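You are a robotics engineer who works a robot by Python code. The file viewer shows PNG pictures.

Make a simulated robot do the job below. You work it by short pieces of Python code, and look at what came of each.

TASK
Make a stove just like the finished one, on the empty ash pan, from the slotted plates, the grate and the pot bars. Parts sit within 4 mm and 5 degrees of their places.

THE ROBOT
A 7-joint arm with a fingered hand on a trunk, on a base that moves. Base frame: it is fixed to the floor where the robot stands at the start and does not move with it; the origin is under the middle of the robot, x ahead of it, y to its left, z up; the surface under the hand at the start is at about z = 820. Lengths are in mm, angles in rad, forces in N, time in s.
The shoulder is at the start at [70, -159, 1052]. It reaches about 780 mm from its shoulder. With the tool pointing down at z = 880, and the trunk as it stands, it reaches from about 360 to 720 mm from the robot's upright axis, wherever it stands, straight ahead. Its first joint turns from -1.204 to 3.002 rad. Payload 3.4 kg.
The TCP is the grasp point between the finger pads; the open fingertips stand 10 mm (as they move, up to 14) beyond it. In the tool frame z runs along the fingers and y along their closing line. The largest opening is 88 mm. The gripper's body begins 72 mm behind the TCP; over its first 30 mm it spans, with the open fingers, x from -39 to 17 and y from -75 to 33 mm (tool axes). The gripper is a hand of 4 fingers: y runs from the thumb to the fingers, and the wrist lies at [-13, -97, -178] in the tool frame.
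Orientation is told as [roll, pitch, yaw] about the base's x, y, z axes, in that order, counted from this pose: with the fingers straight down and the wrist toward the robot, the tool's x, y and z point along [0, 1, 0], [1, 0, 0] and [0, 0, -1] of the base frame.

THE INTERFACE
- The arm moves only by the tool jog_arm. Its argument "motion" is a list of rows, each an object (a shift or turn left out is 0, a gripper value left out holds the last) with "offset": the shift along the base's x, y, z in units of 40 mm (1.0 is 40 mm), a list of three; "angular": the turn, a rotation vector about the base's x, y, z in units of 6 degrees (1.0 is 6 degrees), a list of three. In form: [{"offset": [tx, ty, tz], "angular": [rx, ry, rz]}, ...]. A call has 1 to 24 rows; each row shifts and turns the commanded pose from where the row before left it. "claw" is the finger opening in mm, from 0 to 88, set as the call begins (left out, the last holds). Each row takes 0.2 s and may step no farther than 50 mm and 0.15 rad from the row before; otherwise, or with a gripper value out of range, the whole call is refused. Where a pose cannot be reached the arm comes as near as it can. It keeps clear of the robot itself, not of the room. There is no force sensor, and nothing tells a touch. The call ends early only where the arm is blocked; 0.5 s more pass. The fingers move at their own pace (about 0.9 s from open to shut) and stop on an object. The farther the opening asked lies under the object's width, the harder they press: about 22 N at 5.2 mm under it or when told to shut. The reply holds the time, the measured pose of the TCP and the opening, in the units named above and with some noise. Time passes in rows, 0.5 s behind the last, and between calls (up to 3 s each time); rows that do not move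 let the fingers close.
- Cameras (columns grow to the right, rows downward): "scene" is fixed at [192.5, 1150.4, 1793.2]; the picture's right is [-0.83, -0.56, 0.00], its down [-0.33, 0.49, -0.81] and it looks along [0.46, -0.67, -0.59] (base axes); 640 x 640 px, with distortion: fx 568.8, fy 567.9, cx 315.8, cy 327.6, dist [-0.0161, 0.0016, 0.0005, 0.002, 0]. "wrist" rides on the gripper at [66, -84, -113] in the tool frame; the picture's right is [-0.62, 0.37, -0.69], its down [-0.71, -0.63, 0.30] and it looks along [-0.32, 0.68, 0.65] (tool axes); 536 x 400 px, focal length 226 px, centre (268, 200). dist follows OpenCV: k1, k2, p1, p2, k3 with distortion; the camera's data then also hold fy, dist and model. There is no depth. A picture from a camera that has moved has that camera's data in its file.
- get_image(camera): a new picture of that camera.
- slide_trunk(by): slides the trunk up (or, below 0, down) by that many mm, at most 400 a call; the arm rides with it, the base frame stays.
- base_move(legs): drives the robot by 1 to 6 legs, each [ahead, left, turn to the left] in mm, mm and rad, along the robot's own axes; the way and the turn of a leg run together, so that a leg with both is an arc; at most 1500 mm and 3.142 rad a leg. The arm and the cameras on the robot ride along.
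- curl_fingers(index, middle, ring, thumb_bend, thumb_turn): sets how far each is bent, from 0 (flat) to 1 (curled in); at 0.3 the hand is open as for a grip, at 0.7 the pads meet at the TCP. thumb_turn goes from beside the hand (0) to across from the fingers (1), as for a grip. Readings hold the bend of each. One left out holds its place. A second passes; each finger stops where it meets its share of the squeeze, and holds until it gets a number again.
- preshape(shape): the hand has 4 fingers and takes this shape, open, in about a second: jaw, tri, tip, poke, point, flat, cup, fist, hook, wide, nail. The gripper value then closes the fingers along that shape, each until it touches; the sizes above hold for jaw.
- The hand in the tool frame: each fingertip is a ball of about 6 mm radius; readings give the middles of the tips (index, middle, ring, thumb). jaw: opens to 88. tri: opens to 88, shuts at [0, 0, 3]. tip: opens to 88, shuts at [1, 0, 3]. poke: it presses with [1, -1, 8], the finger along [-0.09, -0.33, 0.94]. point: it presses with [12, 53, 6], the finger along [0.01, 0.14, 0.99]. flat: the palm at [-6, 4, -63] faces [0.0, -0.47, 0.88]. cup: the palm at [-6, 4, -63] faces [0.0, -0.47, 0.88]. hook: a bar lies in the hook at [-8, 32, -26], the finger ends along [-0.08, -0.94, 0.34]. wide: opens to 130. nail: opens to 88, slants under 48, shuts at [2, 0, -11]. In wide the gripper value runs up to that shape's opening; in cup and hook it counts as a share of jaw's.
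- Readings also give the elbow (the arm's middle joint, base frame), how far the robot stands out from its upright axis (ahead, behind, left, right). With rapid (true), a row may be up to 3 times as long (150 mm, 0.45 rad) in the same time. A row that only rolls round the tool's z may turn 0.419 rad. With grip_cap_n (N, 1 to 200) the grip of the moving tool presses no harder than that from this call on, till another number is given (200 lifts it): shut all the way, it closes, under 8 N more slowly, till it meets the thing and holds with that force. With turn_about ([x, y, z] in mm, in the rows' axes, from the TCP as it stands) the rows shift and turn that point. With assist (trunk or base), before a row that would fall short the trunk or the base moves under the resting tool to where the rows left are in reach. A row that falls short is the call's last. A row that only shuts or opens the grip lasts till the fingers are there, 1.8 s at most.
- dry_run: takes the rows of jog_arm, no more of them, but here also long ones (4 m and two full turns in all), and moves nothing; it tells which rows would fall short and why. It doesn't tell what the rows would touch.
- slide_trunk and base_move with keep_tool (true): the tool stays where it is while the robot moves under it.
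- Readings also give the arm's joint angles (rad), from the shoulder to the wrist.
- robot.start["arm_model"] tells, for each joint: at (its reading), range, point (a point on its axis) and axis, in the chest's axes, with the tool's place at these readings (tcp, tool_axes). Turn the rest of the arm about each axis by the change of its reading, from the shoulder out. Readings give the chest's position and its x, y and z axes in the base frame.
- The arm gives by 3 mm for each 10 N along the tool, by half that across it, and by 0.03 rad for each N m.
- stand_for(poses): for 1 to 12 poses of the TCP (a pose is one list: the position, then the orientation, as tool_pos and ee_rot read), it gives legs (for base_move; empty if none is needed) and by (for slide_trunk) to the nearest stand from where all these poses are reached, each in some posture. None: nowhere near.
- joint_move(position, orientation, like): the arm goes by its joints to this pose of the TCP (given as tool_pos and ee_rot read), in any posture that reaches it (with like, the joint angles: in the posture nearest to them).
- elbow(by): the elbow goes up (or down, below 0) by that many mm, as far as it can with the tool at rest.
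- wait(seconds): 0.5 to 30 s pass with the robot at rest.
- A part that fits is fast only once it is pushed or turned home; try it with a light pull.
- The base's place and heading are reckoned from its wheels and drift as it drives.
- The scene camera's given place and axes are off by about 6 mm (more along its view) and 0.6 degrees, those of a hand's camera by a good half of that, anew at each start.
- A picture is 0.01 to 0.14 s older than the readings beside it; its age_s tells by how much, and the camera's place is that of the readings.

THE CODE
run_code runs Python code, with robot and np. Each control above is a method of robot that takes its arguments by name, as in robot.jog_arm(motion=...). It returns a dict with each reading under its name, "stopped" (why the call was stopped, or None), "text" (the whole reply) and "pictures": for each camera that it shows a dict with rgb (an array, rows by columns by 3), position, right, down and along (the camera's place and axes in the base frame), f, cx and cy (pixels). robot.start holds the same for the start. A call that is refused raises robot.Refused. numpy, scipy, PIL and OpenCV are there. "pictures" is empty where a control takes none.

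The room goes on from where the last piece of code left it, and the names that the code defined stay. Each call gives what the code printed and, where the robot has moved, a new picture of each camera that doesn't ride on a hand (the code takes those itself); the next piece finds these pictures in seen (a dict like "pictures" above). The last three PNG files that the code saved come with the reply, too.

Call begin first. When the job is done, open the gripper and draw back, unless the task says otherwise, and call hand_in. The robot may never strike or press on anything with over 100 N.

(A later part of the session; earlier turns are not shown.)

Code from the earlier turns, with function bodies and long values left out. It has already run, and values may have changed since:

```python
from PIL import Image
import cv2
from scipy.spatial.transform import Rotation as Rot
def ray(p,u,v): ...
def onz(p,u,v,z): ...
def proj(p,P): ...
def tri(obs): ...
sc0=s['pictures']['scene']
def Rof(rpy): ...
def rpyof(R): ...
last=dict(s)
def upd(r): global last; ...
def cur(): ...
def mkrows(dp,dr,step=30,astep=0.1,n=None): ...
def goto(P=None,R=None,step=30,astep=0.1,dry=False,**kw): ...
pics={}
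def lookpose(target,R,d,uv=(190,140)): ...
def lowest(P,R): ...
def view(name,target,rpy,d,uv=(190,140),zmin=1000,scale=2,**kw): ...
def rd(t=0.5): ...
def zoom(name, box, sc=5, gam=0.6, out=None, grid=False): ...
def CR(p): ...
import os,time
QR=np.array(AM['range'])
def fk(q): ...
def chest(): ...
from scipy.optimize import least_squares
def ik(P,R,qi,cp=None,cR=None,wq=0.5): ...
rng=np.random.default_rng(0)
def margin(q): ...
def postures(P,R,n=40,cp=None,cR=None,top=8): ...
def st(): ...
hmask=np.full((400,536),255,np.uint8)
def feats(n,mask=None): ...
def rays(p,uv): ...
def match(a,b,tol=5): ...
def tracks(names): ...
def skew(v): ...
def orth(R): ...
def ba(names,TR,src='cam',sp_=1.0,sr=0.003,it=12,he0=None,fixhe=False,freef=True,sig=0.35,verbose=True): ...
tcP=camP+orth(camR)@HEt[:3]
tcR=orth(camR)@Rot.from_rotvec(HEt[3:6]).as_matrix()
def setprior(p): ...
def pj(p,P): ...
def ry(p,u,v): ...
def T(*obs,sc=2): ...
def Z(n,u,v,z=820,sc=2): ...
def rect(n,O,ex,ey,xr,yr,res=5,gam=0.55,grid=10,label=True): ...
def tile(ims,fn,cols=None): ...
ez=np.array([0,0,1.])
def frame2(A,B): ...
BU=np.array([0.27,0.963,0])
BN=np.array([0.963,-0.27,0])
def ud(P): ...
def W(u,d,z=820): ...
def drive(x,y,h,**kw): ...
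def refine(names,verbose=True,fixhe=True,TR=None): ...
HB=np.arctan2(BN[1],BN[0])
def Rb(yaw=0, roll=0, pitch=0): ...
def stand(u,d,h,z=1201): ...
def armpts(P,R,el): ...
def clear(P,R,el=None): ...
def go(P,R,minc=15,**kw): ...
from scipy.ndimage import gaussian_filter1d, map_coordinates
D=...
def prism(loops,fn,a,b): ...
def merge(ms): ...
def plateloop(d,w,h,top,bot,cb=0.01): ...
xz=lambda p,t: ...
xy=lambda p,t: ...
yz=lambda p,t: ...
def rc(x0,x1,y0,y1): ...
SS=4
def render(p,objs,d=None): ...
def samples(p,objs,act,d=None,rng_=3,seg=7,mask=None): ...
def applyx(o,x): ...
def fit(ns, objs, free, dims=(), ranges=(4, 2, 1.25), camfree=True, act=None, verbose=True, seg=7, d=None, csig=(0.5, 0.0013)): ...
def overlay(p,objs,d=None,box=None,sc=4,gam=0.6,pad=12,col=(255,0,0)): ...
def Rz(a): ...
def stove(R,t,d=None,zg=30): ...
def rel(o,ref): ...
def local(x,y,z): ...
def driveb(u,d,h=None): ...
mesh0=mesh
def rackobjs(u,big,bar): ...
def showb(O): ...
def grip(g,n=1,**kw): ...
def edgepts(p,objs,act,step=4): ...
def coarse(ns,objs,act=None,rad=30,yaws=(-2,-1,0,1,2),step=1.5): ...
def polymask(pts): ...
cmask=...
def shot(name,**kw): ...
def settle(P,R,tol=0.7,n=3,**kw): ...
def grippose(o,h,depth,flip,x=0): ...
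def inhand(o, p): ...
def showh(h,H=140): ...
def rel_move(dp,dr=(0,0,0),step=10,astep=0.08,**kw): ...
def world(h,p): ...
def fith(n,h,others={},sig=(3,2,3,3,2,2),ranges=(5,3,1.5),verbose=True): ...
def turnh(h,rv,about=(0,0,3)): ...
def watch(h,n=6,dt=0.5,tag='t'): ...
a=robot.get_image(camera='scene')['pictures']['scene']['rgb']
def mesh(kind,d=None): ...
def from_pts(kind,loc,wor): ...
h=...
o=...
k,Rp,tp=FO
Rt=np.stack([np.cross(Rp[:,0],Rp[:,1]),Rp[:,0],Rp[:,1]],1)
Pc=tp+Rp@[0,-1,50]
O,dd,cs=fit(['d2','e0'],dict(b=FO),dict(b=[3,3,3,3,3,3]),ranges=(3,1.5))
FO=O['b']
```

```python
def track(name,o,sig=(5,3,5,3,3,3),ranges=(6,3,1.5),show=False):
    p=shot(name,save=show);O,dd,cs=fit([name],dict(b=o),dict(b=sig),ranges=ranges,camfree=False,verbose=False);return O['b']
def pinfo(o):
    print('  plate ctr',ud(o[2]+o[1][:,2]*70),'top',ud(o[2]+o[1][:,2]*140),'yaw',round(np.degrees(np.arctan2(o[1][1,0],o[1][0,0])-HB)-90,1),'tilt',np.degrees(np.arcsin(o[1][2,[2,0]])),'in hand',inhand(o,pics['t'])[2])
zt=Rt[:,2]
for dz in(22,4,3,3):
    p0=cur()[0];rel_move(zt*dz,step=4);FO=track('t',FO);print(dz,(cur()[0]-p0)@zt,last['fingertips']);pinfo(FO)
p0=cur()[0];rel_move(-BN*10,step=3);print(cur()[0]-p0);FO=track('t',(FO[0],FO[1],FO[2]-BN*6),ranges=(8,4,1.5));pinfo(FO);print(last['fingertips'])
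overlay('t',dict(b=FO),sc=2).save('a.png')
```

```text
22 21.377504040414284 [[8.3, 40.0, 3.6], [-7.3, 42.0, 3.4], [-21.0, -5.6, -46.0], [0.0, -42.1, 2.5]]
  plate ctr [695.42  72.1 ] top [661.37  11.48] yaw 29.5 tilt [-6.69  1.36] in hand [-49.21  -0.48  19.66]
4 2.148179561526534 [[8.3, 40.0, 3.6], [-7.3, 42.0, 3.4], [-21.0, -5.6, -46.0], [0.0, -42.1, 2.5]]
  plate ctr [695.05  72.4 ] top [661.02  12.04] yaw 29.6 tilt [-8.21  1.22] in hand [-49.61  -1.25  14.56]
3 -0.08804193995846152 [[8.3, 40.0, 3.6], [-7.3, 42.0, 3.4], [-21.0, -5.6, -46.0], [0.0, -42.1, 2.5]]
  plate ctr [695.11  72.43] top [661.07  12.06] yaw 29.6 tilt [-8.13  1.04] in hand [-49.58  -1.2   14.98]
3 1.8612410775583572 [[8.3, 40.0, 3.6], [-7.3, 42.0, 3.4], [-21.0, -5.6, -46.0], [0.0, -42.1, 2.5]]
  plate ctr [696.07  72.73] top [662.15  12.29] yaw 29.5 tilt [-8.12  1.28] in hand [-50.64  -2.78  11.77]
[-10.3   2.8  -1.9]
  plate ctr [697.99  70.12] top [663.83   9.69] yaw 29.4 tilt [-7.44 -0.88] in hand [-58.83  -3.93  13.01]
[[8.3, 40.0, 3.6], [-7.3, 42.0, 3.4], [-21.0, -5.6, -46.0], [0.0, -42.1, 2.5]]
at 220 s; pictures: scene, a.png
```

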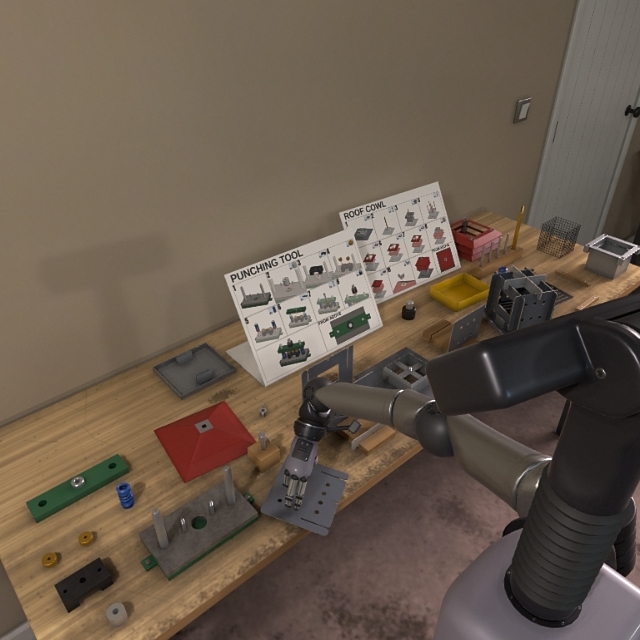

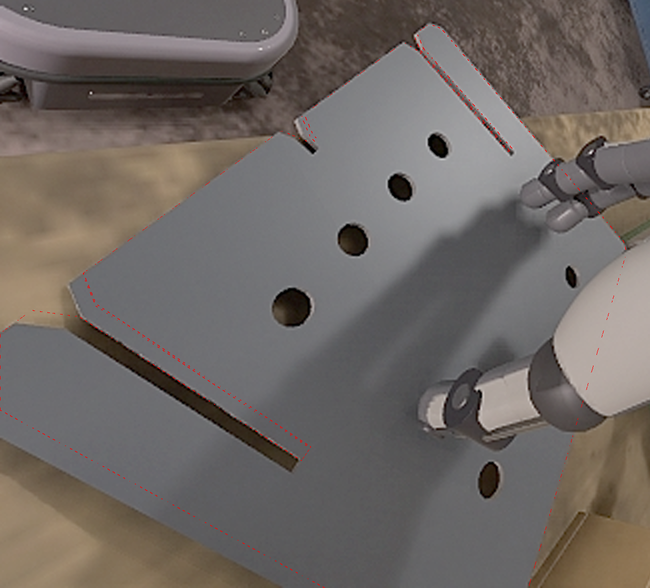

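```python
D.update(hr=5.,bh1=105.,bh0=26.,sh1=84.,sh0=37.,shx=28.)
def circ(x,z,r,n=10): a=np.arange(n)*2*np.pi/n;r=r*(1+(np.pi/n)**2/3);return list(zip(x+r*np.cos(a),z+r*np.sin(a)))
_mc={}
def mesh(kind,d=None):
    d=d or D;key=(kind,tuple(d.values()))
    if key in _mc: return _mc[key]
    if len(_mc)>500: _mc.clear()
    t=d['t']/2
    if kind in('back','front'):
        L=[plateloop(d,d['FBw'],d['FBh'],[(-d['FBs'],d['FBsd']),(0,d['nd']),(d['FBs'],d['FBsd'])],[],d['FBcb'])]+[circ(x,d['bh0'],d['hr']) for x in(-40,40)]
        L+=[rc(-d['winw'],d['winw'],d['win0'],d['win1'])] if kind=='front' else [circ(x,d['bh1'],d['hr']) for x in(-36,-12,12,36)]
        m=merge([prism(L,xz,-t,t),prism([rc(-d['Lgw'],d['Lgw'],t,t+d['Lgd'])],xy,d['Lg0'],d['Lg1'])])
    elif kind=='side':
        m=prism([plateloop(d,d['Sw'],d['Sh'],[(0,d['nd'])],[(-d['Ss'],d['Ssd']),(d['Ss'],d['Ssd'])],4)]+[circ(x*d['shx'],z,d['hr']) for x in(-1,0,1) for z in(d['sh0'],d['sh1'])],xz,-t,t)
    else: m=mesh0(kind,d)
    _mc[key]=m;return m
def samples(p,objs,act,d=None,rng_=3,seg=7,mask=None):
    ID,IZ=render(p,objs,d);img=np.sqrt(p['rgb'].astype(np.float32)/255)*160;mask=p.get('mask',hmask) if mask is None else mask
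    out=[];hw=3.5;xs=np.arange(-hw,hw+.01,0.25);ds=np.arange(-rng_,rng_+.01,0.25);xl=np.arange(-hw-3,hw+3.01,0.25);xi=np.arange(-hw-rng_,hw+rng_+.01,0.25)
    for oi in act:
        kind,R,t=objs[oi];V,E,Fs=mesh(kind,d);Vw=V@R.T+t;cz=((Vw-p['C'])@p['R'])[:,2];uv=pj(p,Vw)
        for a,b in E:
            if min(cz[a],cz[b])<15 or np.linalg.norm(V[a]-V[b])<2.4: continue
            L=np.linalg.norm(uv[b]-uv[a]);n=int((L-2)/seg)
            if L<2.5: continue
            ss_=(np.arange(n)+.5)*(L-2)/n/L+1/L if n>0 else [0.5];hl=min(seg/2.5,L/4)
            tg=(uv[b]-uv[a])/L;nr=np.array([-tg[1],tg[0]])
            for s2 in ss_:
                tt=s2*cz[a]/(s2*cz[a]+(1-s2)*cz[b]);q=uv[a]+(uv[b]-uv[a])*s2;z=cz[a]+(cz[b]-cz[a])*tt
                if not(8<q[0]<527 and 8<q[1]<391): continue
                g=np.round(q+np.array([-5,0,5])[:,None]*nr).astype(int)
                if mask[g[:,1],g[:,0]].min()==0: continue
                g=np.round((q+xl[:,None]*nr+.5)*SS-.5).astype(int);lab=ID[g[:,1],g[:,0]];iz=IZ[g[:,1],g[:,0]];m=len(xl)//2
                if len(set(lab[m-1:m+2]))<2 or np.abs(1/np.maximum(iz[m-1:m+2],1e-6)-z).min()>1.2 or 1/max(iz[m-1:m+2].max(),1e-6)<z-4: continue
                run=np.r_[0,np.cumsum(lab[1:]!=lab[:-1])];A=(run[:,None]==np.arange(run[-1]+1)).astype(float)
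                A=(1.6*gaussian_filter1d(A,2.2,axis=0,mode='nearest')-0.6*gaussian_filter1d(A,4.6,axis=0,mode='nearest'))[12:-12]
                G=q+xi[:,None,None]*nr+np.linspace(-hl,hl,7)[None,:,None]*tg
                pr=cv2.remap(img,G[...,0].astype(np.float32),G[...,1].astype(np.float32),cv2.INTER_CUBIC,borderMode=cv2.BORDER_REPLICATE).mean(1)
                Y=np.lib.stride_tricks.sliding_window_view(pr,len(xs),axis=0);Y=Y-Y.mean(2,keepdims=True)
                Hh=A@np.linalg.solve(A.T@A+0.15*np.eye(A.shape[1]),A.T);res=((Y-Y@Hh)**2).sum((1,2));tot=(Y**2).sum((1,2))
                sc_=(res+0.02*tot+40)/(tot+40);j=int(np.argmin(sc_+0.002*ds**2))
                if j==0 or j==len(ds)-1 or sc_[j]>0.6: continue
                j0=max(j-2,1);j=j0+int(np.argmin(res[j0:min(j+3,len(ds)-1)]));cu=res[j-1]-2*res[j]+res[j+1]
                if cu<=0 or abs(res[j-1]-res[j+1])>2*cu: continue
                dl=ds[j]+0.25*0.5*(res[j-1]-res[j+1])/cu;sg=np.sqrt((0.12 if n>0 else 0.3)**2+(res[j]/8+3)/(cu/2/0.0625))
                out.append((oi,a,b,tt,nr[0],nr[1],nr@q+dl,sg))
    return np.array(out).reshape(-1,8)
def omaps(p):
    im=cv2.GaussianBlur(np.sqrt(p['rgb'].astype(np.float32)),(0,0),0.8);gx=cv2.Sobel(im,-1,1,0);gy=cv2.Sobel(im,-1,0,1);m=p.get('mask',hmask)>0;o=[]
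    for a in np.arange(12)*np.pi/12:
        g1=np.linalg.norm(gx*np.cos(a)+gy*np.sin(a),axis=2);g2=np.linalg.norm(-gx*np.sin(a)+gy*np.cos(a),axis=2);o.append(np.tanh(np.maximum(g1-2*g2,0)/3)*m)
    return np.array(o,np.float32)
def cem(n,o,sig,others={},pivot=(0,0,70),N=1500):
    p=pics[n];P,Tn=edgepts(p,[o]+list(others.values()),[0],step=1.5);k=max(1,len(P)//350);P=P[::k];Tn=Tn[::k];om=omaps(p)
    t=pj(p,P+Tn)-pj(p,P);oi=np.round((np.arctan2(t[:,1],t[:,0])+np.pi/2)/(np.pi/12)).astype(int)%12;wl=np.minimum(np.linalg.norm(t,axis=1),1)
    pv=np.array(pivot,float);L=(P-o[2])@o[1]-pv;s0=np.array(sig)*[1,1,1,.01745,.01745,.01745];mu=np.zeros(6);Cv=np.diag(s0**2)
    for bl in(4,3,3,2,2,1.5,1.5,1,1):
        M_=np.array([cv2.GaussianBlur(x,(0,0),bl) for x in om])*bl;x=rng.multivariate_normal(mu,Cv,N)
        Q=np.einsum('nij,mj->nmi',Rot.from_rotvec(x[:,3:]).as_matrix(),L)+x[:,None,:3]+pv
        g=np.round(pj(p,Q.reshape(-1,3)@o[1].T+o[2])).astype(int).reshape(N,-1,2);ok=(g[...,0]>=0)&(g[...,0]<536)&(g[...,1]>=0)&(g[...,1]<400)
        S=(np.minimum(M_[oi[None],g[...,1].clip(0,399),g[...,0].clip(0,535)],0.7)*ok*wl).mean(1)-0.002*((x/s0)**2).sum(1)
        e=x[np.argsort(-S)[:60]];mu=e.mean(0);Cv=np.cov(e.T)*1.5+np.diag((s0*0.03)**2)
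    Q=Rot.from_rotvec(mu[3:]).as_matrix();return (o[0],o[1]@Q,o[2]+o[1]@(mu[:3]+pv-Q@pv))
def locate(n,o,sig=(5,4,5,3,3,4),others={},pivot=(0,0,70),v=False,glob=True):
    if glob: o=cem(n,o,sig,others,pivot)
    O,dd,cs=fit([n],dict(b=o,**others),dict(b=(3,3,3,3,3,3)),ranges=(3,2,1.25),camfree=False,verbose=v,seg=5)
    p=pics[n];objs=[O['b']]+list(others.values());S=samples(p,objs,[0],None,2,5);V=mesh(o[0])[0]@objs[0][1].T+objs[0][2]
    r=(pj(p,V[S[:,1].astype(int)]*(1-S[:,3:4])+V[S[:,2].astype(int)]*S[:,3:4])*S[:,4:6]).sum(1)-S[:,6]
    print('  [fit %s: %d of %d]'%(o[0],(abs(r)<0.5).sum(),len(r)),end=' ');return O['b']
def track(name,o,show=False,**kw):
    shot(name,save=show);return locate(name,o,**kw)
t0=time.time();FO=locate('t',FO);pinfo(FO);print(time.time()-t0)
overlay('t',dict(b=FO),sc=2).save('a.png')
```

```text
[fit back: 182 of 290]   plate ctr [695.23  71.56] top [661.22  11.09] yaw 29.5 tilt [-7.7   0.96] in hand [-58.82  -7.18  11.9 ]
6.669328451156616
at 220 s; pictures: a.png
```

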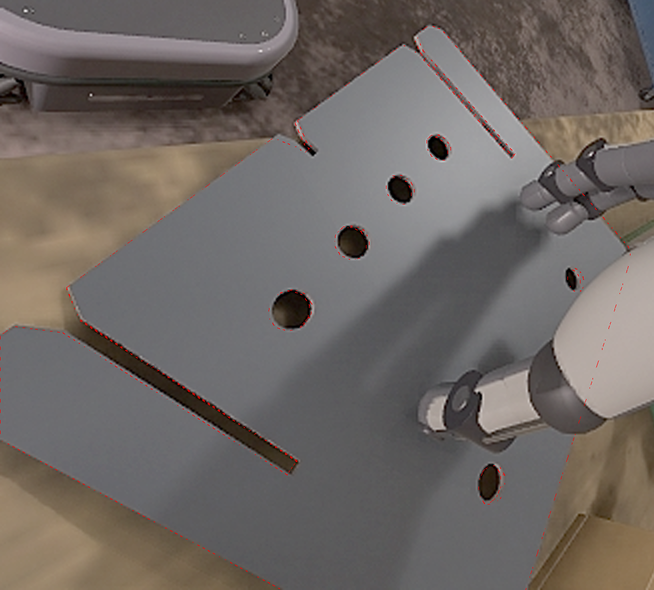

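```python
FO=fit(['d1','d2','e0'],dict(b=FO),dict(b=[3,3,3,3,3,3]),dims=('hr','bh0','bh1'),ranges=(4,2,1.25))[0]['b']
def camfix(n,objs,act=None,ranges=(4,2,1.25)):
    # refine the camera pose against known, fixed objects
    k0=list(objs)[0];O,dd,cs=fit([n],objs,{k0:[1e-3]*6},act=act or list(objs),ranges=ranges,verbose=False,csig=(1.5,0.003));return cs[0]
def toolof(p): Rt=p['R']@tcR.T;return p['C']-Rt@tcP,Rt
rel_move([0,0,25])
shot('t',save=False);Pp=toolof(camfix('t',dict(b=FO)))[0];pr=cur()[0]
for dp in [(0,0,-2)]*4+[(0,0,2)]*3+[(2,0,0)]*3+[(-2,0,0)]*3+[(0,0,0)]:
    rel_move(dp);shot('t',save=False);Pn=toolof(camfix('t',dict(b=FO)))[0];print(dp,'cam',Pn-Pp,'read',cur()[0]-pr,'read-cam',cur()[0]-Pn,last['joint angles']);Pp=Pn;pr=cur()[0]
```

```text
n [110, 136, 211] med 0.16 inl 0.87
   b d [-0.63  1.09 -1.07  0.95 -0.01  1.06] sd [0.37 0.35 0.35 0.11 0.06 0.1 ]
   {'hr': (4.75, 0.06), 'bh0': (26.88, 0.22), 'bh1': (105.21, 0.09)}
(0, 0, -2) cam [ 0.26  0.7  -3.05] read [ 0.3  0.6 -3.5] read-cam [ 0.2  -0.43  1.01] [1.316, 0.428, 1.456, 0.663, -0.88, -1.398, -2.059]
(0, 0, -2) cam [ 0.4   1.25 -2.24] read [-0.9  1.2 -2.3] read-cam [-1.1  -0.48  0.95] [1.312, 0.421, 1.456, 0.654, -0.878, -1.396, -2.063]
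(0, 0, -2) cam [ 0.07 -0.36 -1.  ] read [ 0.9  0.  -0.6] read-cam [-0.27 -0.12  1.34] [1.311, 0.417, 1.456, 0.648, -0.878, -1.398, -2.068]
(0, 0, -2) cam [-0.31 -0.32 -1.82] read [-1.4 -0.2 -1.3] read-cam [-1.36  0.    1.86] [1.307, 0.415, 1.454, 0.642, -0.876, -1.396, -2.072]
(0, 0, 2) cam [ 0.65 -1.64  2.13] read [ 2.8 -1.2  2.1] read-cam [0.79 0.45 1.83] [1.311, 0.414, 1.454, 0.634, -0.874, -1.403, -2.075]
(0, 0, 2) cam [-0.34  0.5   1.95] read [-1.7 -0.5  0.3] read-cam [-0.57 -0.56  0.18] [1.316, 0.421, 1.452, 0.649, -0.874, -1.401, -2.066]
(0, 0, 2) cam [-0.36  0.04  1.92] read [-0.7 -0.3  1.8] read-cam [-0.91 -0.89  0.06] [1.319, 0.428, 1.452, 0.663, -0.874, -1.398, -2.061]
(2, 0, 0) cam [ 2.09  0.22 -0.01] read [2.4 1.2 1.6] read-cam [-0.6   0.09  1.66] [1.319, 0.412, 1.452, 0.635, -0.873, -1.407, -2.068]
(2, 0, 0) cam [ 2.32  0.08 -0.04] read [3.5 0.  0.1] read-cam [0.58 0.01 1.8 ] [1.318, 0.393, 1.452, 0.6, -0.869, -1.419, -2.08]
(2, 0, 0) cam [1.94 0.36 0.09] read [ 1.4  1.3 -0.4] read-cam [0.03 0.95 1.31] [1.316, 0.377, 1.452, 0.572, -0.867, -1.426, -2.089]
(-2, 0, 0) cam [-2.39 -0.34 -1.17] read [-3.4 -1.5 -1.8] read-cam [-0.97 -0.21  0.68] [1.316, 0.394, 1.45, 0.604, -0.869, -1.415, -2.08]
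(-2, 0, 0) cam [-2.06  0.58 -0.02] read [-0.6  0.4  0.1] read-cam [ 0.49 -0.39  0.8 ] [1.318, 0.412, 1.449, 0.637, -0.869, -1.403, -2.07]
(-2, 0, 0) cam [-1.31 -0.25  1.06] read [-3.   0.1  2.1] read-cam [-1.21 -0.04  1.84] [1.321, 0.424, 1.447, 0.658, -0.869, -1.398, -2.063]
(0, 0, 0) cam [-0.04  0.02 -0.08] read [0.  0.1 0. ] read-cam [-1.16  0.05  1.93] [1.321, 0.424, 1.447, 0.658, -0.869, -1.398, -2.063]
at 237 s; pictures: scene
```

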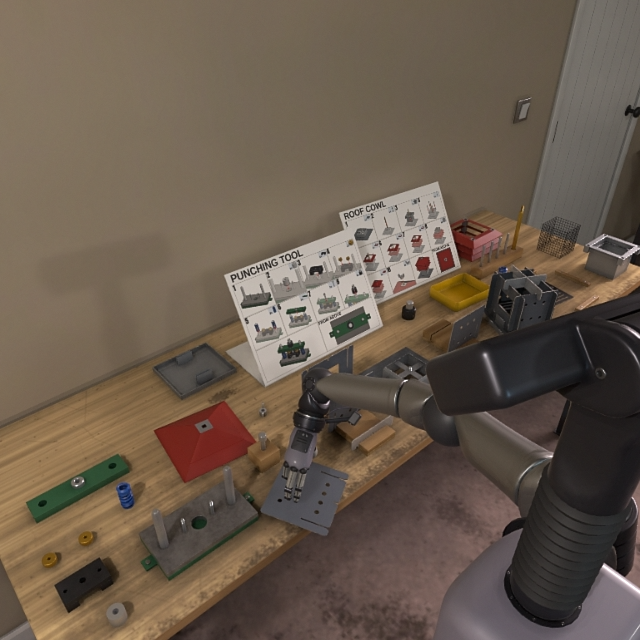

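```python
D.update(bh0=27,hr=4.8)
rel_move([0,0,25])
upd(robot.preshape(shape='wide'));grip(125);p=shot('h1')
p['mask']=polymask([(525,250),(680,250),(760,345),(830,380),(990,500),(1072,470),(1072,800),(380,800),(380,620),(520,555),(545,505),(575,460),(520,430)])
```

```text
gap 125.4 bend [0.16, 0.17, 0.14, 0.0, 1.0] tips [[5.0, 67.8, -9.6], [-9.1, 69.1, -9.4], [-23.2, 68.9, -12.2], [0.2, -68.4, -10.7]]
at 240 s; pictures: scene, h1.png
```

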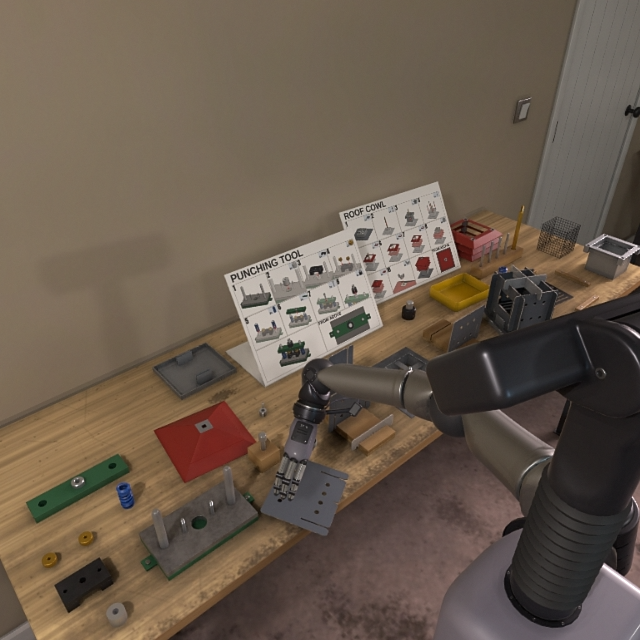

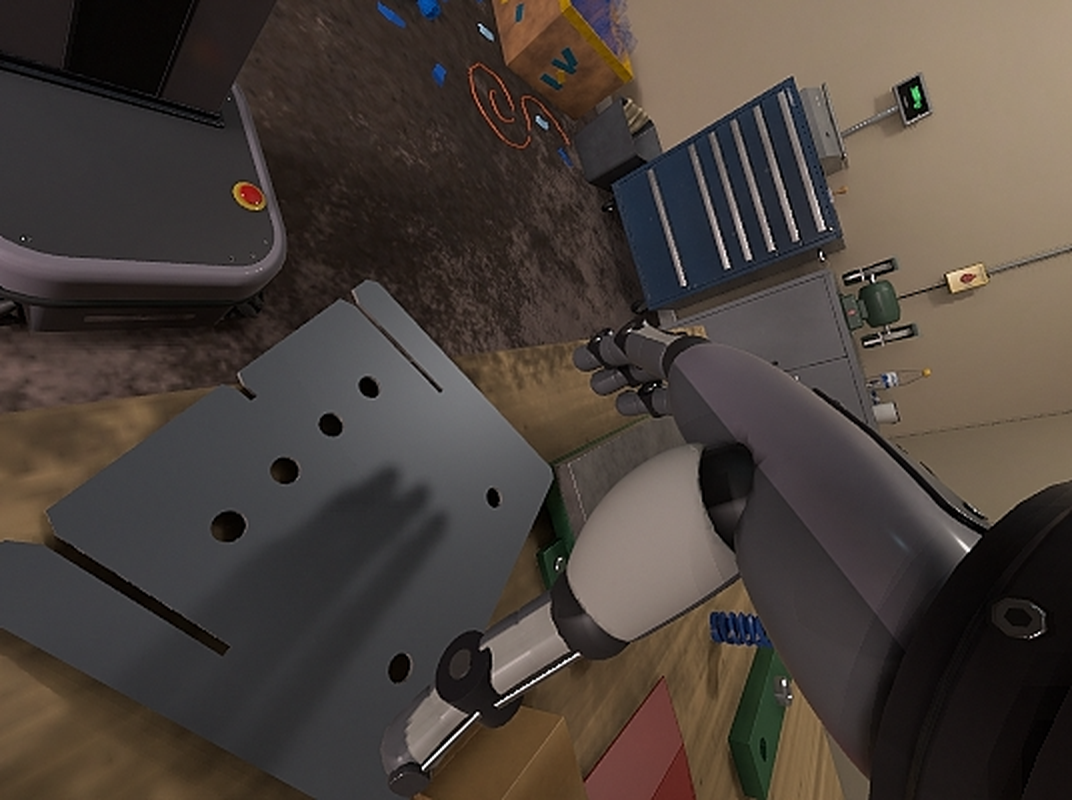

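```python
go(W(690,80,960),Rb(80,0,5))
upd(robot.preshape(shape='point'));print(last['fingertips'],last['bend'])
Rk=Rb(25,0,15);tipl=np.array(last['fingertips'][0])
k,Rp,tp=FO
tipw=tp+Rp@[-38,0,-12];tipw[2]=835
print(ud(tipw))
go(tipw+ez*45-Rk@tipl,Rk,step=20);p=shot('e1');p['mask']=hmask&cmask
```

```text
at [659.9 531.4 962. ] [ 0.    5.16 64.11] err [ 0.2   0.23 -2.  ] [ 0.14 -0.07  0.22] gap 125.6
   clear {'card': 364, 'wall': 561, 'bench': 126} q [1.625, 0.735, 1.3, 1.234, -0.951, -1.063, -1.105]
[[10.6, 53.7, -1.0], [-7.8, -5.2, -45.8], [-21.6, -7.7, -47.1], [16.6, 28.2, -22.7]] [0.28, 0.98, 0.95, 0.98, 0.59]
[702.02 162.4 ]
at [695.6 501.9 891.5] [ 0.   15.01  9.4 ] err [-2.82  0.    1.43] [ 0.   -0.01 -0.06] gap 0.2
   clear {'card': 257, 'wall': 494, 'bench': 60} q [1.686, 0.548, 0.93, 1.145, -1.225, -0.712, 0.037]
at 247 s; pictures: scene, e1.png
```

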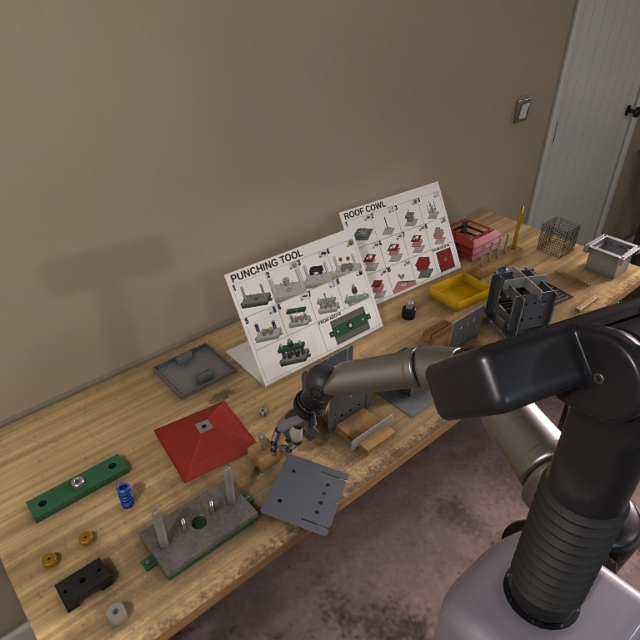

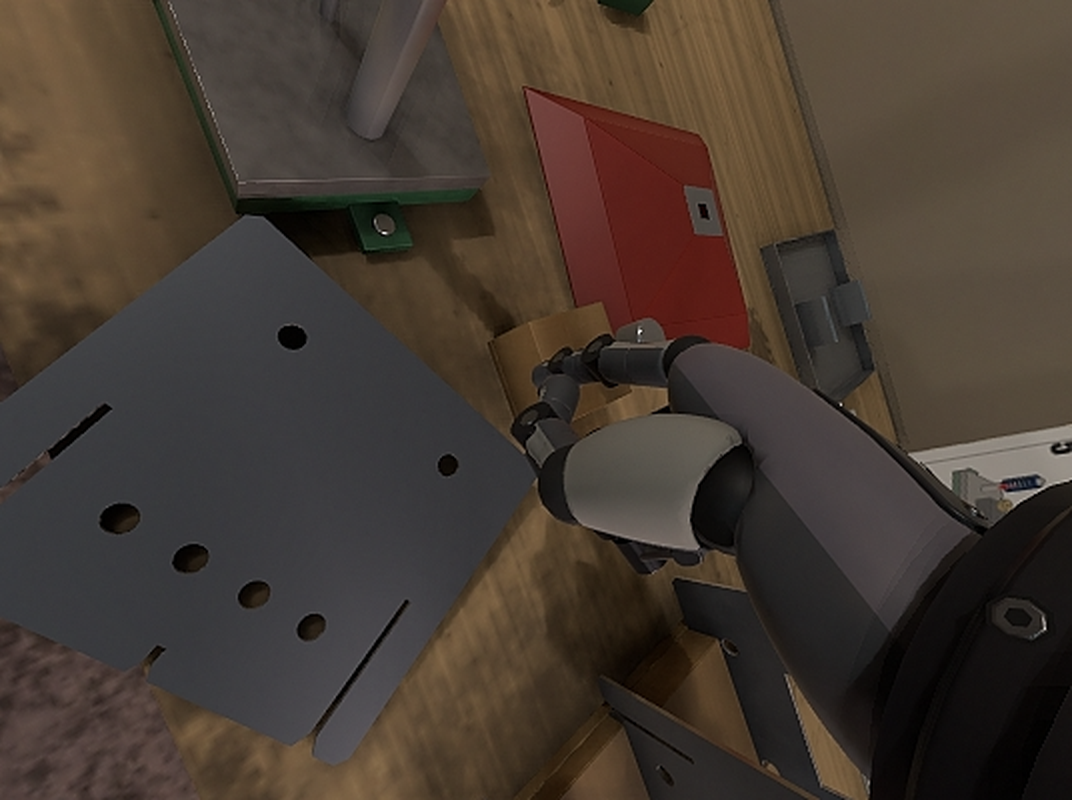

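```python
pmask=polymask([(505,420),(525,360),(600,325),(685,325),(760,345),(830,380),(990,500),(1072,470),(1072,800),(860,800),(830,745),(735,585),(630,585),(545,525)])
def tipnow(): P,R=cur();return P+R@np.array(last['fingertips'][0])
def trk(o,name='t',mask=None,show=False,**kw):
    p=shot(name,save=show)
    if mask is not None: p['mask']=mask
    return locate(name,o,**kw)
tw=tipw-BN*1.5
goto(tw-Rk@tipl,Rk,step=8);print(ud(tipnow()),tipnow()[2]);FO=trk(FO,mask=pmask);pinfo(FO)
for i in range(2):
    rel_move(-BN*11-BU*3,step=3);print(ud(tipnow()),tipnow()[2]);FO=trk(FO,mask=pmask,sig=(6,2,8,1,5,1));pinfo(FO)
overlay('t',dict(b=FO),sc=2).save('a.png')
```

```text
at [690.1 501.3 846.4] [ 0.11 15.01  9.51] err [1.23 1.01 1.53] [-0.11 -0.03 -0.14] gap 0.2
[701.75 158.76] 832.6176046690629
  [fit back: 229 of 270]   plate ctr [695.7   72.74] top [661.62  12.16] yaw 29.3 tilt [-6.9  -0.12] in hand [47.73 40.46 -2.13]
[700.77 147.65] 834.683864676814
  [fit back: 251 of 287]   plate ctr [694.55  64.78] top [662.98   2.88] yaw 27.0 tilt [-7.   -0.14] in hand [44.2  44.96 -1.67]
[697.02 135.83] 835.2995747722458
  [fit back: 274 of 305]   plate ctr [693.96  54.69] top [664.59  -8.27] yaw 25.0 tilt [-7.08 -0.43] in hand [42.65 46.61 -1.54]
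at 253 s; pictures: scene, a.png
```

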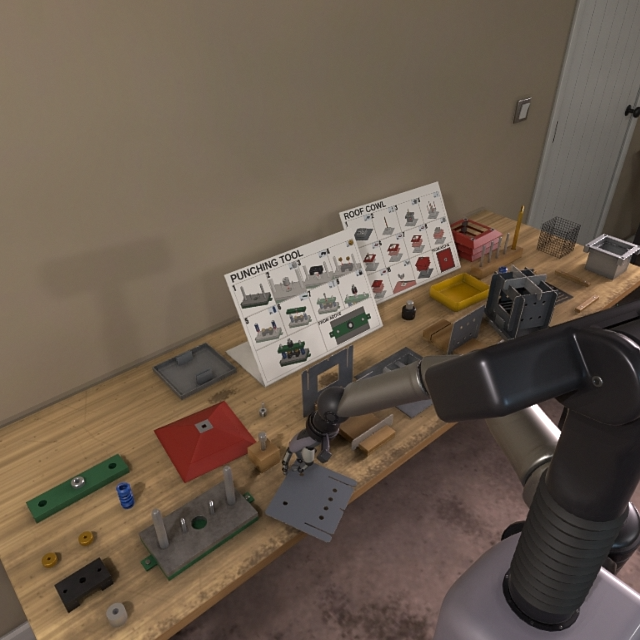

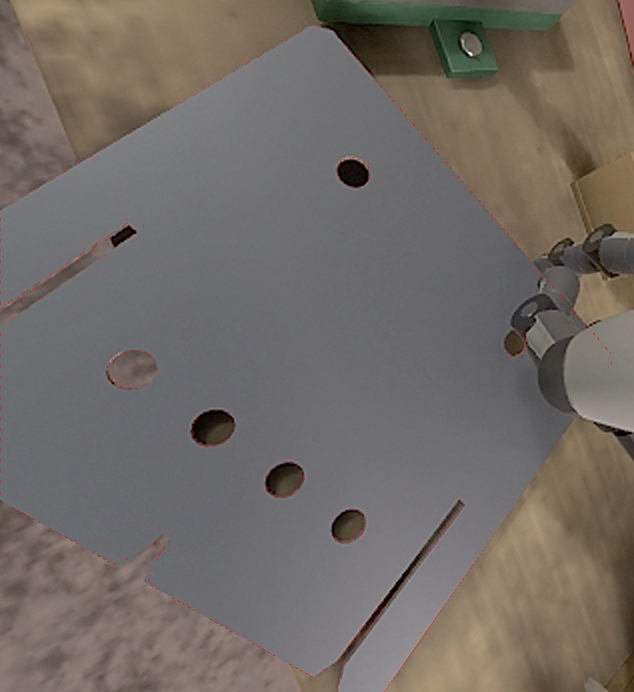

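```python
rel_move(BN*6);rel_move([0,0,25])
k,Rp,tp=FO;tipw=tp+Rp@[-68,0,-12];tipw[2]=834;print(ud(tipw))
goto(tipw+ez*25-Rk@tipl,Rk,step=10);goto(tipw-Rk@tipl,Rk,step=8)
for i in range(3):
    dv=FO[1][:,2]*0.97-FO[1][:,0]*0.22;dv[2]=0
    rel_move(dv*(14 if i==0 else 10),step=3);FO=trk(FO,mask=pmask,sig=(6,2,8,1,6,1));pinfo(FO);print('tip on plate',FO[1].T@(tipnow()-FO[2]))
    if ud(FO[2]+FO[1][:,2]*70)[1]<46: break
overlay('t',dict(b=FO),sc=2).save('a.png')
```

```text
[666.71 157.14]
at [678.2 469.2 871.8] [ 0.11 15.01  9.4 ] err [-0.02  0.12  0.13] [-0.11 -0.03 -0.03] gap 0.1
at [677.6 470.1 845. ] [-0.23 14.73  9.34] err [ 0.58 -0.78  1.93] [ 0.17  0.31 -0.06] gap 0.1
  [fit back: 258 of 277]   plate ctr [693.77  51.64] top [669.39 -13.28] yaw 20.4 tilt [-7.9  -1.09] in hand [76.64 51.12 -6.72]
tip on plate [-67.36   7.14  -3.82]
  [fit back: 254 of 289]   plate ctr [694.91  46.86] top [675.72 -18.93] yaw 15.5 tilt [-11.77  -3.51] in hand [ 76.33  55.41 -11.53]
tip on plate [-65.74  14.38  -2.27]
  [fit back: 248 of 299]   plate ctr [695.97  41.88] top [682.34 -25.08] yaw 10.9 tilt [-12.56  -2.62] in hand [ 73.59  60.29 -12.9 ]
tip on plate [-62.74  12.88  -1.9 ]
at 262 s; pictures: scene, a.png
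```

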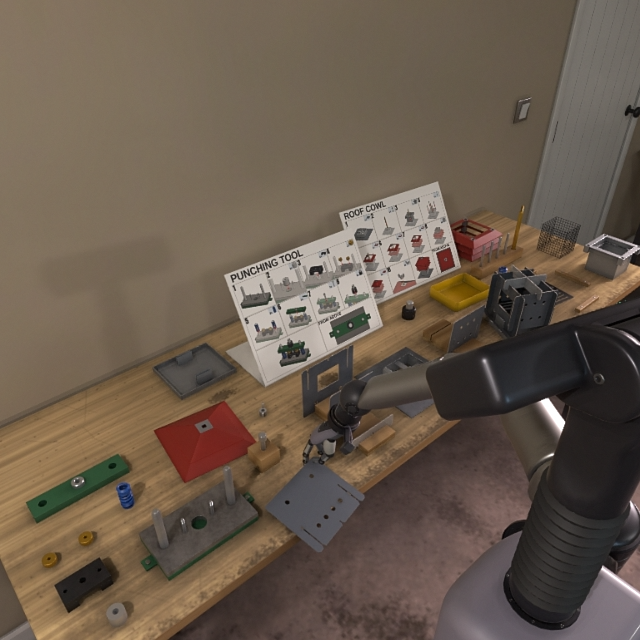

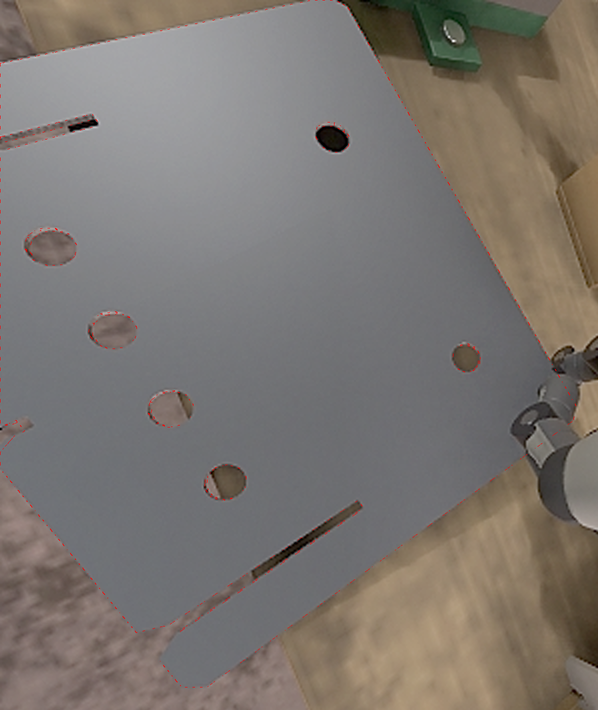

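```python
dv=FO[1][:,2].copy();dv[2]=0;rel_move(-dv*10,step=4);rel_move([0,0,50]);go(W(660,40,980),Rb(10,0,0))
upd(robot.preshape(shape='tri'));grip(40)
FO=trk(FO,name='e2',sig=(3,2,3,2,2,2));pinfo(FO)
print('edge',[ud(Z('e1',u,v)) for u,v in[(150,690),(195,790)]])
k,Rp,tp=FO;Pg,Rg=grippose(FO,140,19,True)
def arcpose(a,o=FO,depth=19):
    # plate raised by a degrees about a horizontal axis through its bottom edge
    k,Rp,tp=o;ax=Rp[:,0].copy();ax[2]=0;ax/=np.linalg.norm(ax);Q=Rot.from_rotvec(ax*np.radians(a)).as_matrix()
    if (Q@Rp)[2,2]<Rp[2,2]: Q=Q.T
    t=tp.copy();t[2]=tp[2] if a==0 else 822
    return grippose((k,Q@Rp,t),140,depth,True)
for S in[(800,-540,0,1000),(800,-520,0,900),(760,-560,10,950)]:
    cp,cR=stand(*S);q=np.array([1.8,0.9,1.0,1.5,-1.5,-1.0,0.3]);print(S)
    for a in(102,80,60,40,20,0,-1):
        P,R=arcpose(max(a,0))
        if a<0:P=P-R[:,2]*50
        q,e,el=ik(P,R,q,cp,cR);print('  ',a,q,round(e,1),round(margin(q),2),ud(el),el[2].round())
```

```text
at [612.5 515.1 980.7] [-0.06 -0.06 -5.73] err [ 0.98 -1.56 -0.7 ] [0.06 0.05 0.07] gap 80.5
   clear {'card': 355, 'wall': 588, 'bench': 151} q [2.197, 0.913, 0.667, 1.967, -1.988, -0.653, 1.072]
gap 38.9 bend [0.52, 0.52, 0.95, 0.53, 1.0] tips [[6.8, 26.2, 2.4], [-7.7, 25.3, 3.1], [-20.8, -5.9, -47.1], [0.1, -26.1, 2.8]]
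  [fit back: 218 of 247]   plate ctr [695.2   42.41] top [681.51 -24.56] yaw 11.0 tilt [-12.5   -2.72] in hand [ 72.73  60.27 -13.71]
edge [array([654.61,  13.14]), array([617.8 ,  12.78])]
(800, -540, 0, 1000)
   102 [ 2.01  0.54  1.22  1.22 -1.44 -0.99  0.46] 0.0 0.94 [ 522.32 -236.73] 1101.0
   80 [ 1.94  0.92  1.31  1.86 -2.18 -0.81  1.02] 0.0 0.66 [ 437.46 -288.41] 1063.0
   60 [ 0.66  0.89  2.54  2.17 -2.86 -0.92  0.82] 0.1 0.0 [ 435.14 -336.24] 866.0
   40 [ 0.52  1.04  2.57  2.15 -2.86 -0.52  0.83] 64.9 0.0 [ 408.29 -373.11] 879.0
   20 [ 0.08  0.76  2.57  1.96 -1.82  0.67 -0.82] 0.0 0.0 [ 461.11 -428.56] 790.0
   0 [ 0.26  0.64  2.35  1.55 -2.23  1.15 -0.46] 0.0 0.21 [ 491.95 -390.2 ] 777.0
   -1 [ 0.12  0.73  2.36  1.68 -2.23  1.22 -0.51] 0.0 0.2 [ 471.29 -423.8 ] 782.0
(800, -520, 0, 900)
   102 [ 2.16  0.5   1.28  1.11 -1.33 -1.19  0.38] 0.0 0.8 [ 533.85 -230.83] 1039.0
   80 [ 2.19  0.89  1.31  1.81 -1.87 -0.92  0.86] 0.0 0.7 [ 441.79 -286.31] 1009.0
   60 [ 2.01  1.16  1.37  2.22 -2.59 -0.86  1.31] 0.0 0.27 [ 397.69 -322.79] 954.0
   40 [ 0.73  1.14  2.57  2.36 -2.86 -0.8   1.02] 37.8 0.0 [ 394.53 -345.31] 820.0
   20 [ 0.64  1.17  2.57  2.23 -2.86 -0.44  0.91] 111.7 0.0 [ 390.78 -357.67] 816.0
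   0 [ 0.16  0.73  2.57  1.95 -2.09  0.88 -0.64] 0.0 0.0 [ 468.25 -392.5 ] 687.0
   -1 [ 0.    0.85  2.57  2.08 -2.07  0.99 -0.69] 0.0 0.0 [ 442.19 -425.84] 705.0
(760, -560, 10, 950)
   102 [ 2.11  0.62  1.2   1.14 -1.43 -1.11  0.46] 0.0 0.86 [ 516.76 -228.44] 1067.0
   80 [ 2.12  1.    1.24  1.83 -2.07 -0.92  0.99] 0.0 0.69 [ 426.72 -274.49] 1034.0
   60 [ 1.93  1.23  1.27  2.2  -2.82 -0.9   1.45] 0.0 0.05 [ 386.33 -306.91] 985.0
   40 [ 0.66  1.23  2.57  2.27 -2.86 -0.8   1.05] 62.1 0.0 [ 377.34 -335.04] 880.0
   20 [ 0.57  1.22  2.57  2.1  -2.86 -0.38  0.9 ] 136.0 0.0 [ 377.55 -340.63] 870.0
   0 [ 0.14  0.71  2.57  1.75 -2.11  1.04 -0.64] 0.0 0.0 [ 458.56 -380.03] 734.0
   -1 [-0.01  0.8   2.57  1.89 -2.1   1.14 -0.69] 0.0 0.0 [ 434.28 -409.83] 744.0
at 269 s; pictures: scene
```

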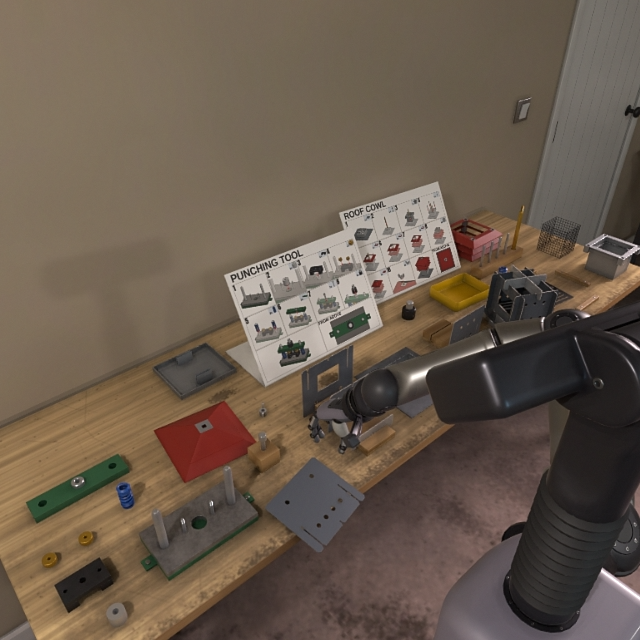

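```python
def ikm(P,R,qi,cp=None,cR=None,wq=2.0,wm=3.0):
    if cp is None: cp,cR=chest()
    Pl=cR.T@(np.array(P)-cp);Rl=cR.T@R;qi=np.clip(np.array(qi,float),QR[:,0]+1e-3,QR[:,1]-1e-3)
    def f(q):
        p,r,_=fk(q);m=np.minimum(q-QR[:,0],QR[:,1]-q);return np.r_[p-Pl,200*Rot.from_matrix(r@Rl.T).as_rotvec(),wq*(q-qi),wm*3*np.maximum(0.6-m,0)]
    o=least_squares(f,qi,bounds=(QR[:,0],QR[:,1]));q=o.x
    return q,np.linalg.norm(o.fun[:6]),(fk(q)[2]@cR.T+cp)[3]
for S in[(800,-540,0,1050),(760,-560,10,1000),(720,-540,10,1100)]:
    cp,cR=stand(*S);q=np.array([0.3,0.7,2.2,1.6,-2.2,1.2,-0.5]);print(S)
    for a in(-1,0,15,30,45,60,75,90,102):
        P,R=arcpose(max(a,0))
        if a<0:P=P-R[:,2]*50
        q,e,el=ikm(P,R,q,cp,cR);print('  ',a,q,round(e,1),round(margin(q),2),ud(el),el[2].round())
```

```text
(800, -540, 0, 1050)
   -1 [ 0.33  0.73  2.01  1.46 -2.1   1.47 -0.52] 0.0 0.54 [ 474.61 -386.81] 841.0
   0 [ 0.46  0.65  1.98  1.33 -2.05  1.42 -0.47] 0.0 0.58 [ 493.6  -353.99] 842.0
   15 [ 0.44  0.85  1.97  1.69 -1.8   1.16 -0.67] 0.0 0.6 [ 449.45 -372.62] 871.0
   30 [ 0.54  1.03  1.97  1.99 -1.36  0.93 -0.96] 0.1 0.52 [ 416.9  -375.26] 912.0
   45 [ 0.76  1.12  1.94  2.15 -0.72  0.8  -1.35] 0.1 0.36 [ 402.73 -362.16] 951.0
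   60 [ 1.07  1.1   1.87  2.14 -0.01  0.79 -1.77] 0.1 0.37 [ 405.1  -334.03] 986.0
   75 [ 1.31  0.98  1.85  1.97  0.59  0.9  -2.15] 0.0 0.55 [ 425.03 -296.21] 1012.0
   90 [ 1.51  0.8   1.78  1.65  1.01  1.04 -2.43] 0.1 0.57 [ 462.15 -254.75] 1043.0
   102 [ 1.71  0.6   1.57  1.29  1.37  1.09 -2.63] 0.2 0.37 [ 507.77 -226.06] 1085.0
(760, -560, 10, 1000)
   -1 [ 0.33  0.91  2.03  1.7  -1.92  1.48 -0.73] 0.0 0.53 [ 428.05 -355.52] 823.0
   0 [ 0.48  0.84  1.98  1.57 -1.86  1.43 -0.68] 0.0 0.58 [ 446.7  -326.82] 824.0
   15 [ 0.49  1.02  1.97  1.88 -1.57  1.23 -0.86] 0.0 0.6 [ 410.89 -337.19] 857.0
   30 [ 0.62  1.18  1.97  2.14 -1.11  1.05 -1.11] 0.1 0.37 [ 386.17 -337.59] 901.0
   45 [ 0.86  1.26  1.97  2.26 -0.5   0.93 -1.43] 0.1 0.26 [ 378.4  -329.51] 937.0
   60 [ 1.13  1.22  1.97  2.2   0.16  0.92 -1.83] 0.1 0.32 [ 387.16 -307.27] 960.0
   75 [ 1.35  1.08  1.97  1.98  0.68  1.04 -2.18] 0.0 0.53 [ 413.18 -271.68] 977.0
   90 [ 1.55  0.89  1.89  1.63  1.03  1.19 -2.44] 0.0 0.56 [ 454.73 -234.44] 1005.0
   102 [ 1.76  0.7   1.66  1.25  1.33  1.24 -2.62] 0.2 0.38 [ 500.75 -212.17] 1046.0
(720, -540, 10, 1100)
   -1 [ 0.24  0.57  2.06  1.27 -2.13  1.59 -0.6 ] 0.1 0.41 [ 460.3 -350.8] 862.0
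   0 [ 0.37  0.52  2.03  1.15 -2.08  1.55 -0.55] 0.1 0.46 [ 480.47 -320.56] 867.0
   15 [ 0.35  0.73  1.97  1.55 -1.8   1.31 -0.77] 0.0 0.59 [ 427.22 -328.32] 893.0
   30 [ 0.41  0.92  1.97  1.9  -1.4   1.11 -1.05] 0.0 0.6 [ 389.2  -323.45] 929.0
   45 [ 0.57  1.03  1.97  2.11 -0.86  1.01 -1.36] 0.1 0.4 [ 372.01 -306.1 ] 966.0
   60 [ 0.82  1.05  1.97  2.16 -0.24  0.99 -1.68] 0.1 0.35 [ 372.68 -280.  ] 998.0
   75 [ 1.06  0.98  1.97  2.03  0.32  1.05 -1.98] 0.0 0.48 [ 390.44 -248.09] 1024.0
   90 [ 1.24  0.83  1.97  1.75  0.74  1.16 -2.27] 0.0 0.6 [ 425.55 -213.89] 1044.0
   102 [ 1.42  0.68  1.86  1.43  1.03  1.22 -2.45] 0.1 0.55 [ 464.26 -187.85] 1074.0
at 269 s; pictures: none, as the robot has not moved
```

```python
driveb(800,-790,0);upd(robot.slide_trunk(by=1050-last['chest position'][2]));st()
P,R=arcpose(0);P=P-R[:,2]*70-BN*250
q,e,el=ikm(P,R,[0.33,0.73,2.01,1.46,-2.1,1.47,-0.52]);print(q,e,ud(P),P[2],np.degrees(rpyof(R)))
r=upd(robot.joint_move(position=list(map(float,P)),orientation=list(map(float,rpyof(R))),like=list(map(float,q))));st();print(cur()[0]-P,np.degrees(Rot.from_matrix(R@cur()[1].T).as_rotvec()))
driveb(800,-560);print(ud(cur()[0]),cur()[0][2]);shot('e3');
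```

```text
q [2.194, 0.911, 0.667, 1.963, -1.983, -0.651, 1.066] elbow [-29.8, 453.6, 1289.0] chest [-154.9, 871.6, 1198.3] base [-156.8, 872.0, -0.283]
tool [303.4, 569.3, 979.3] [-0.11  0.11 -5.21]
q [2.199, 0.909, 0.663, 1.963, -1.981, -0.649, 1.066] elbow [-31.0, 454.6, 1142.0] chest [-155.2, 870.3, 1049.5] base [-156.9, 872.1, -0.283]
[ 0.3   0.74  2.    1.49 -2.11  1.49 -0.53] 0.037785137796990706 [ 671.53 -323.42] 801.4894372351567 [-167.61  -77.2   163.21]
Traceback (most recent call last):
  File "code57", line 5, in <module>
    r=upd(robot.joint_move(position=list(map(float,P)),orientation=list(map(float,rpyof(R))),like=list(map(float,q))));st();print(cur()[0]-P,np.degrees(Rot.from_matrix(R@cur()[1].T).as_rotvec()))
          ~~~~~~~~~~~~~~~~^^^^^^^^^^^^^^^^^^^^^^^^^^^^^^^^^^^^^^^^^^^^^^^^^^^^^^^^^^^^^^^^^^^^^^^^^^^^^^^^^^^^^^^^^^^
Refused: it found no way there; nothing moved
at 274 s; pictures: scene
```

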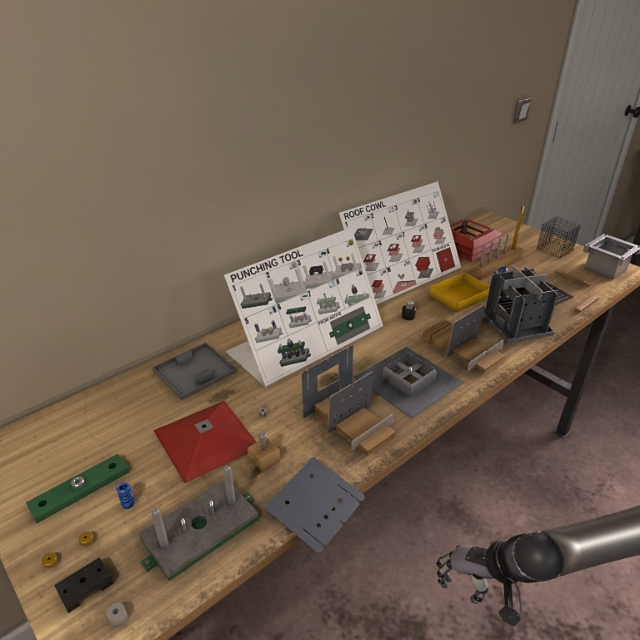

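```python
def jm(P,R,q):
    q,e,el=ikm(P,R,q)
    r=upd(robot.joint_move(position=list(map(float,P)),orientation=list(map(float,rpyof(R))),like=list(map(float,q))));st();print('  err',cur()[0]-P,np.degrees(Rot.from_matrix(R@cur()[1].T).as_rotvec()))
off=-BN*250
for a,q in((45,[0.76,1.12,1.94,2.15,-0.72,0.8,-1.35]),(60,[1.07,1.1,1.87,2.14,0,0.79,-1.77]),(90,[1.51,0.8,1.78,1.65,1.01,1.04,-2.43])):
    P,R=arcpose(a)
    try: jm(P+off,R,q);break
    except robot.Refused as ex: print(a,ex)
print(a)
```

```text
q [1.724, 1.063, 0.951, 2.176, -0.623, 1.021, -1.03] elbow [-45.2, 436.2, 1030.4] chest [-154.4, 872.3, 1024.2] base [-156.9, 872.1, -0.283]
  err [ 0.55 -0.19 -0.42] [ 0.14 -0.07  0.17]
45
at 277 s; pictures: scene
```

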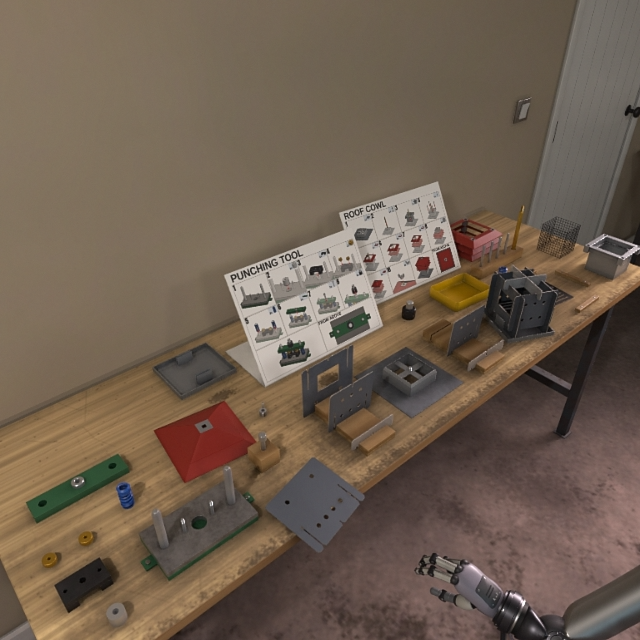

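```python
def pathrows(poses,start=None):
    p0,Rc=start or cur();rows=[]
    for P,R in poses:
        rows+=mkrows(np.array(P)-p0,Rot.from_matrix(R@Rc.T).as_rotvec(),45,0.14);p0,Rc=np.array(P),R
    return rows
def path(poses,**kw):
    rows=pathrows(poses)
    while rows:
        r=upd(robot.jog_arm(motion=rows[:24],**kw));rows=rows[24:]
        if r.get('stopped') or 'out of reach' in r['text']: print(r['text']);break
    P,R=poses[-1];print('err',cur()[0]-P,np.degrees(Rot.from_matrix(R@cur()[1].T).as_rotvec()),end=' ');st()
def arc(angs,off=0): return [(arcpose(a)[0]+off,arcpose(a)[1]) for a in angs]
path(arc(range(40,-1,-5),off))
print(robot.dry_run(motion=pathrows(arc(range(6,103,6),off)))['text'])
path(arc(range(6,55,6),off));path(arc(range(60,103,6),off));path(arc(range(96,-1,-6),off))
```

```text
err [0.39 0.09 0.26] [-0.05  0.16 -0.47] q [1.117, 0.634, 0.993, 1.396, -1.428, 1.854, -0.572] elbow [29.9, 502.2, 915.5] chest [-154.4, 873.4, 1032.4] base [-156.9, 872.1, -0.283]
every row is in reach
fingertips at the last pose, as now bent (base frame): [[477.0, 614.0, 940.0], [476.0, 599.0, 940.0], [443.0, 587.0, 990.0], [423.0, 609.0, 940.0]]
err [-2.43 -0.55  1.62] [ 0.26 -0.1   0.11] q [1.745, 1.061, 1.026, 2.157, -0.354, 0.897, -1.19] elbow [-40.1, 433.5, 1061.2] chest [-153.6, 871.7, 1045.8] base [-156.9, 872.1, -0.283]
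err [ 0.7  -0.1  -1.69] [-0.24 -0.11 -0.27] q [2.087, 0.449, 0.902, 1.23, 1.894, 0.756, -2.686] elbow [67.7, 538.4, 1163.0] chest [-153.1, 871.8, 1046.1] base [-156.9, 872.1, -0.283]
err [1.99 0.59 0.56] [-0.25 -0.08 -0.02] q [1.061, 0.593, 1.023, 1.316, -1.429, 1.857, -0.548] elbow [31.5, 514.8, 915.3] chest [-155.3, 871.1, 1048.5] base [-156.9, 872.1, -0.283]
at 287 s; pictures: scene
```

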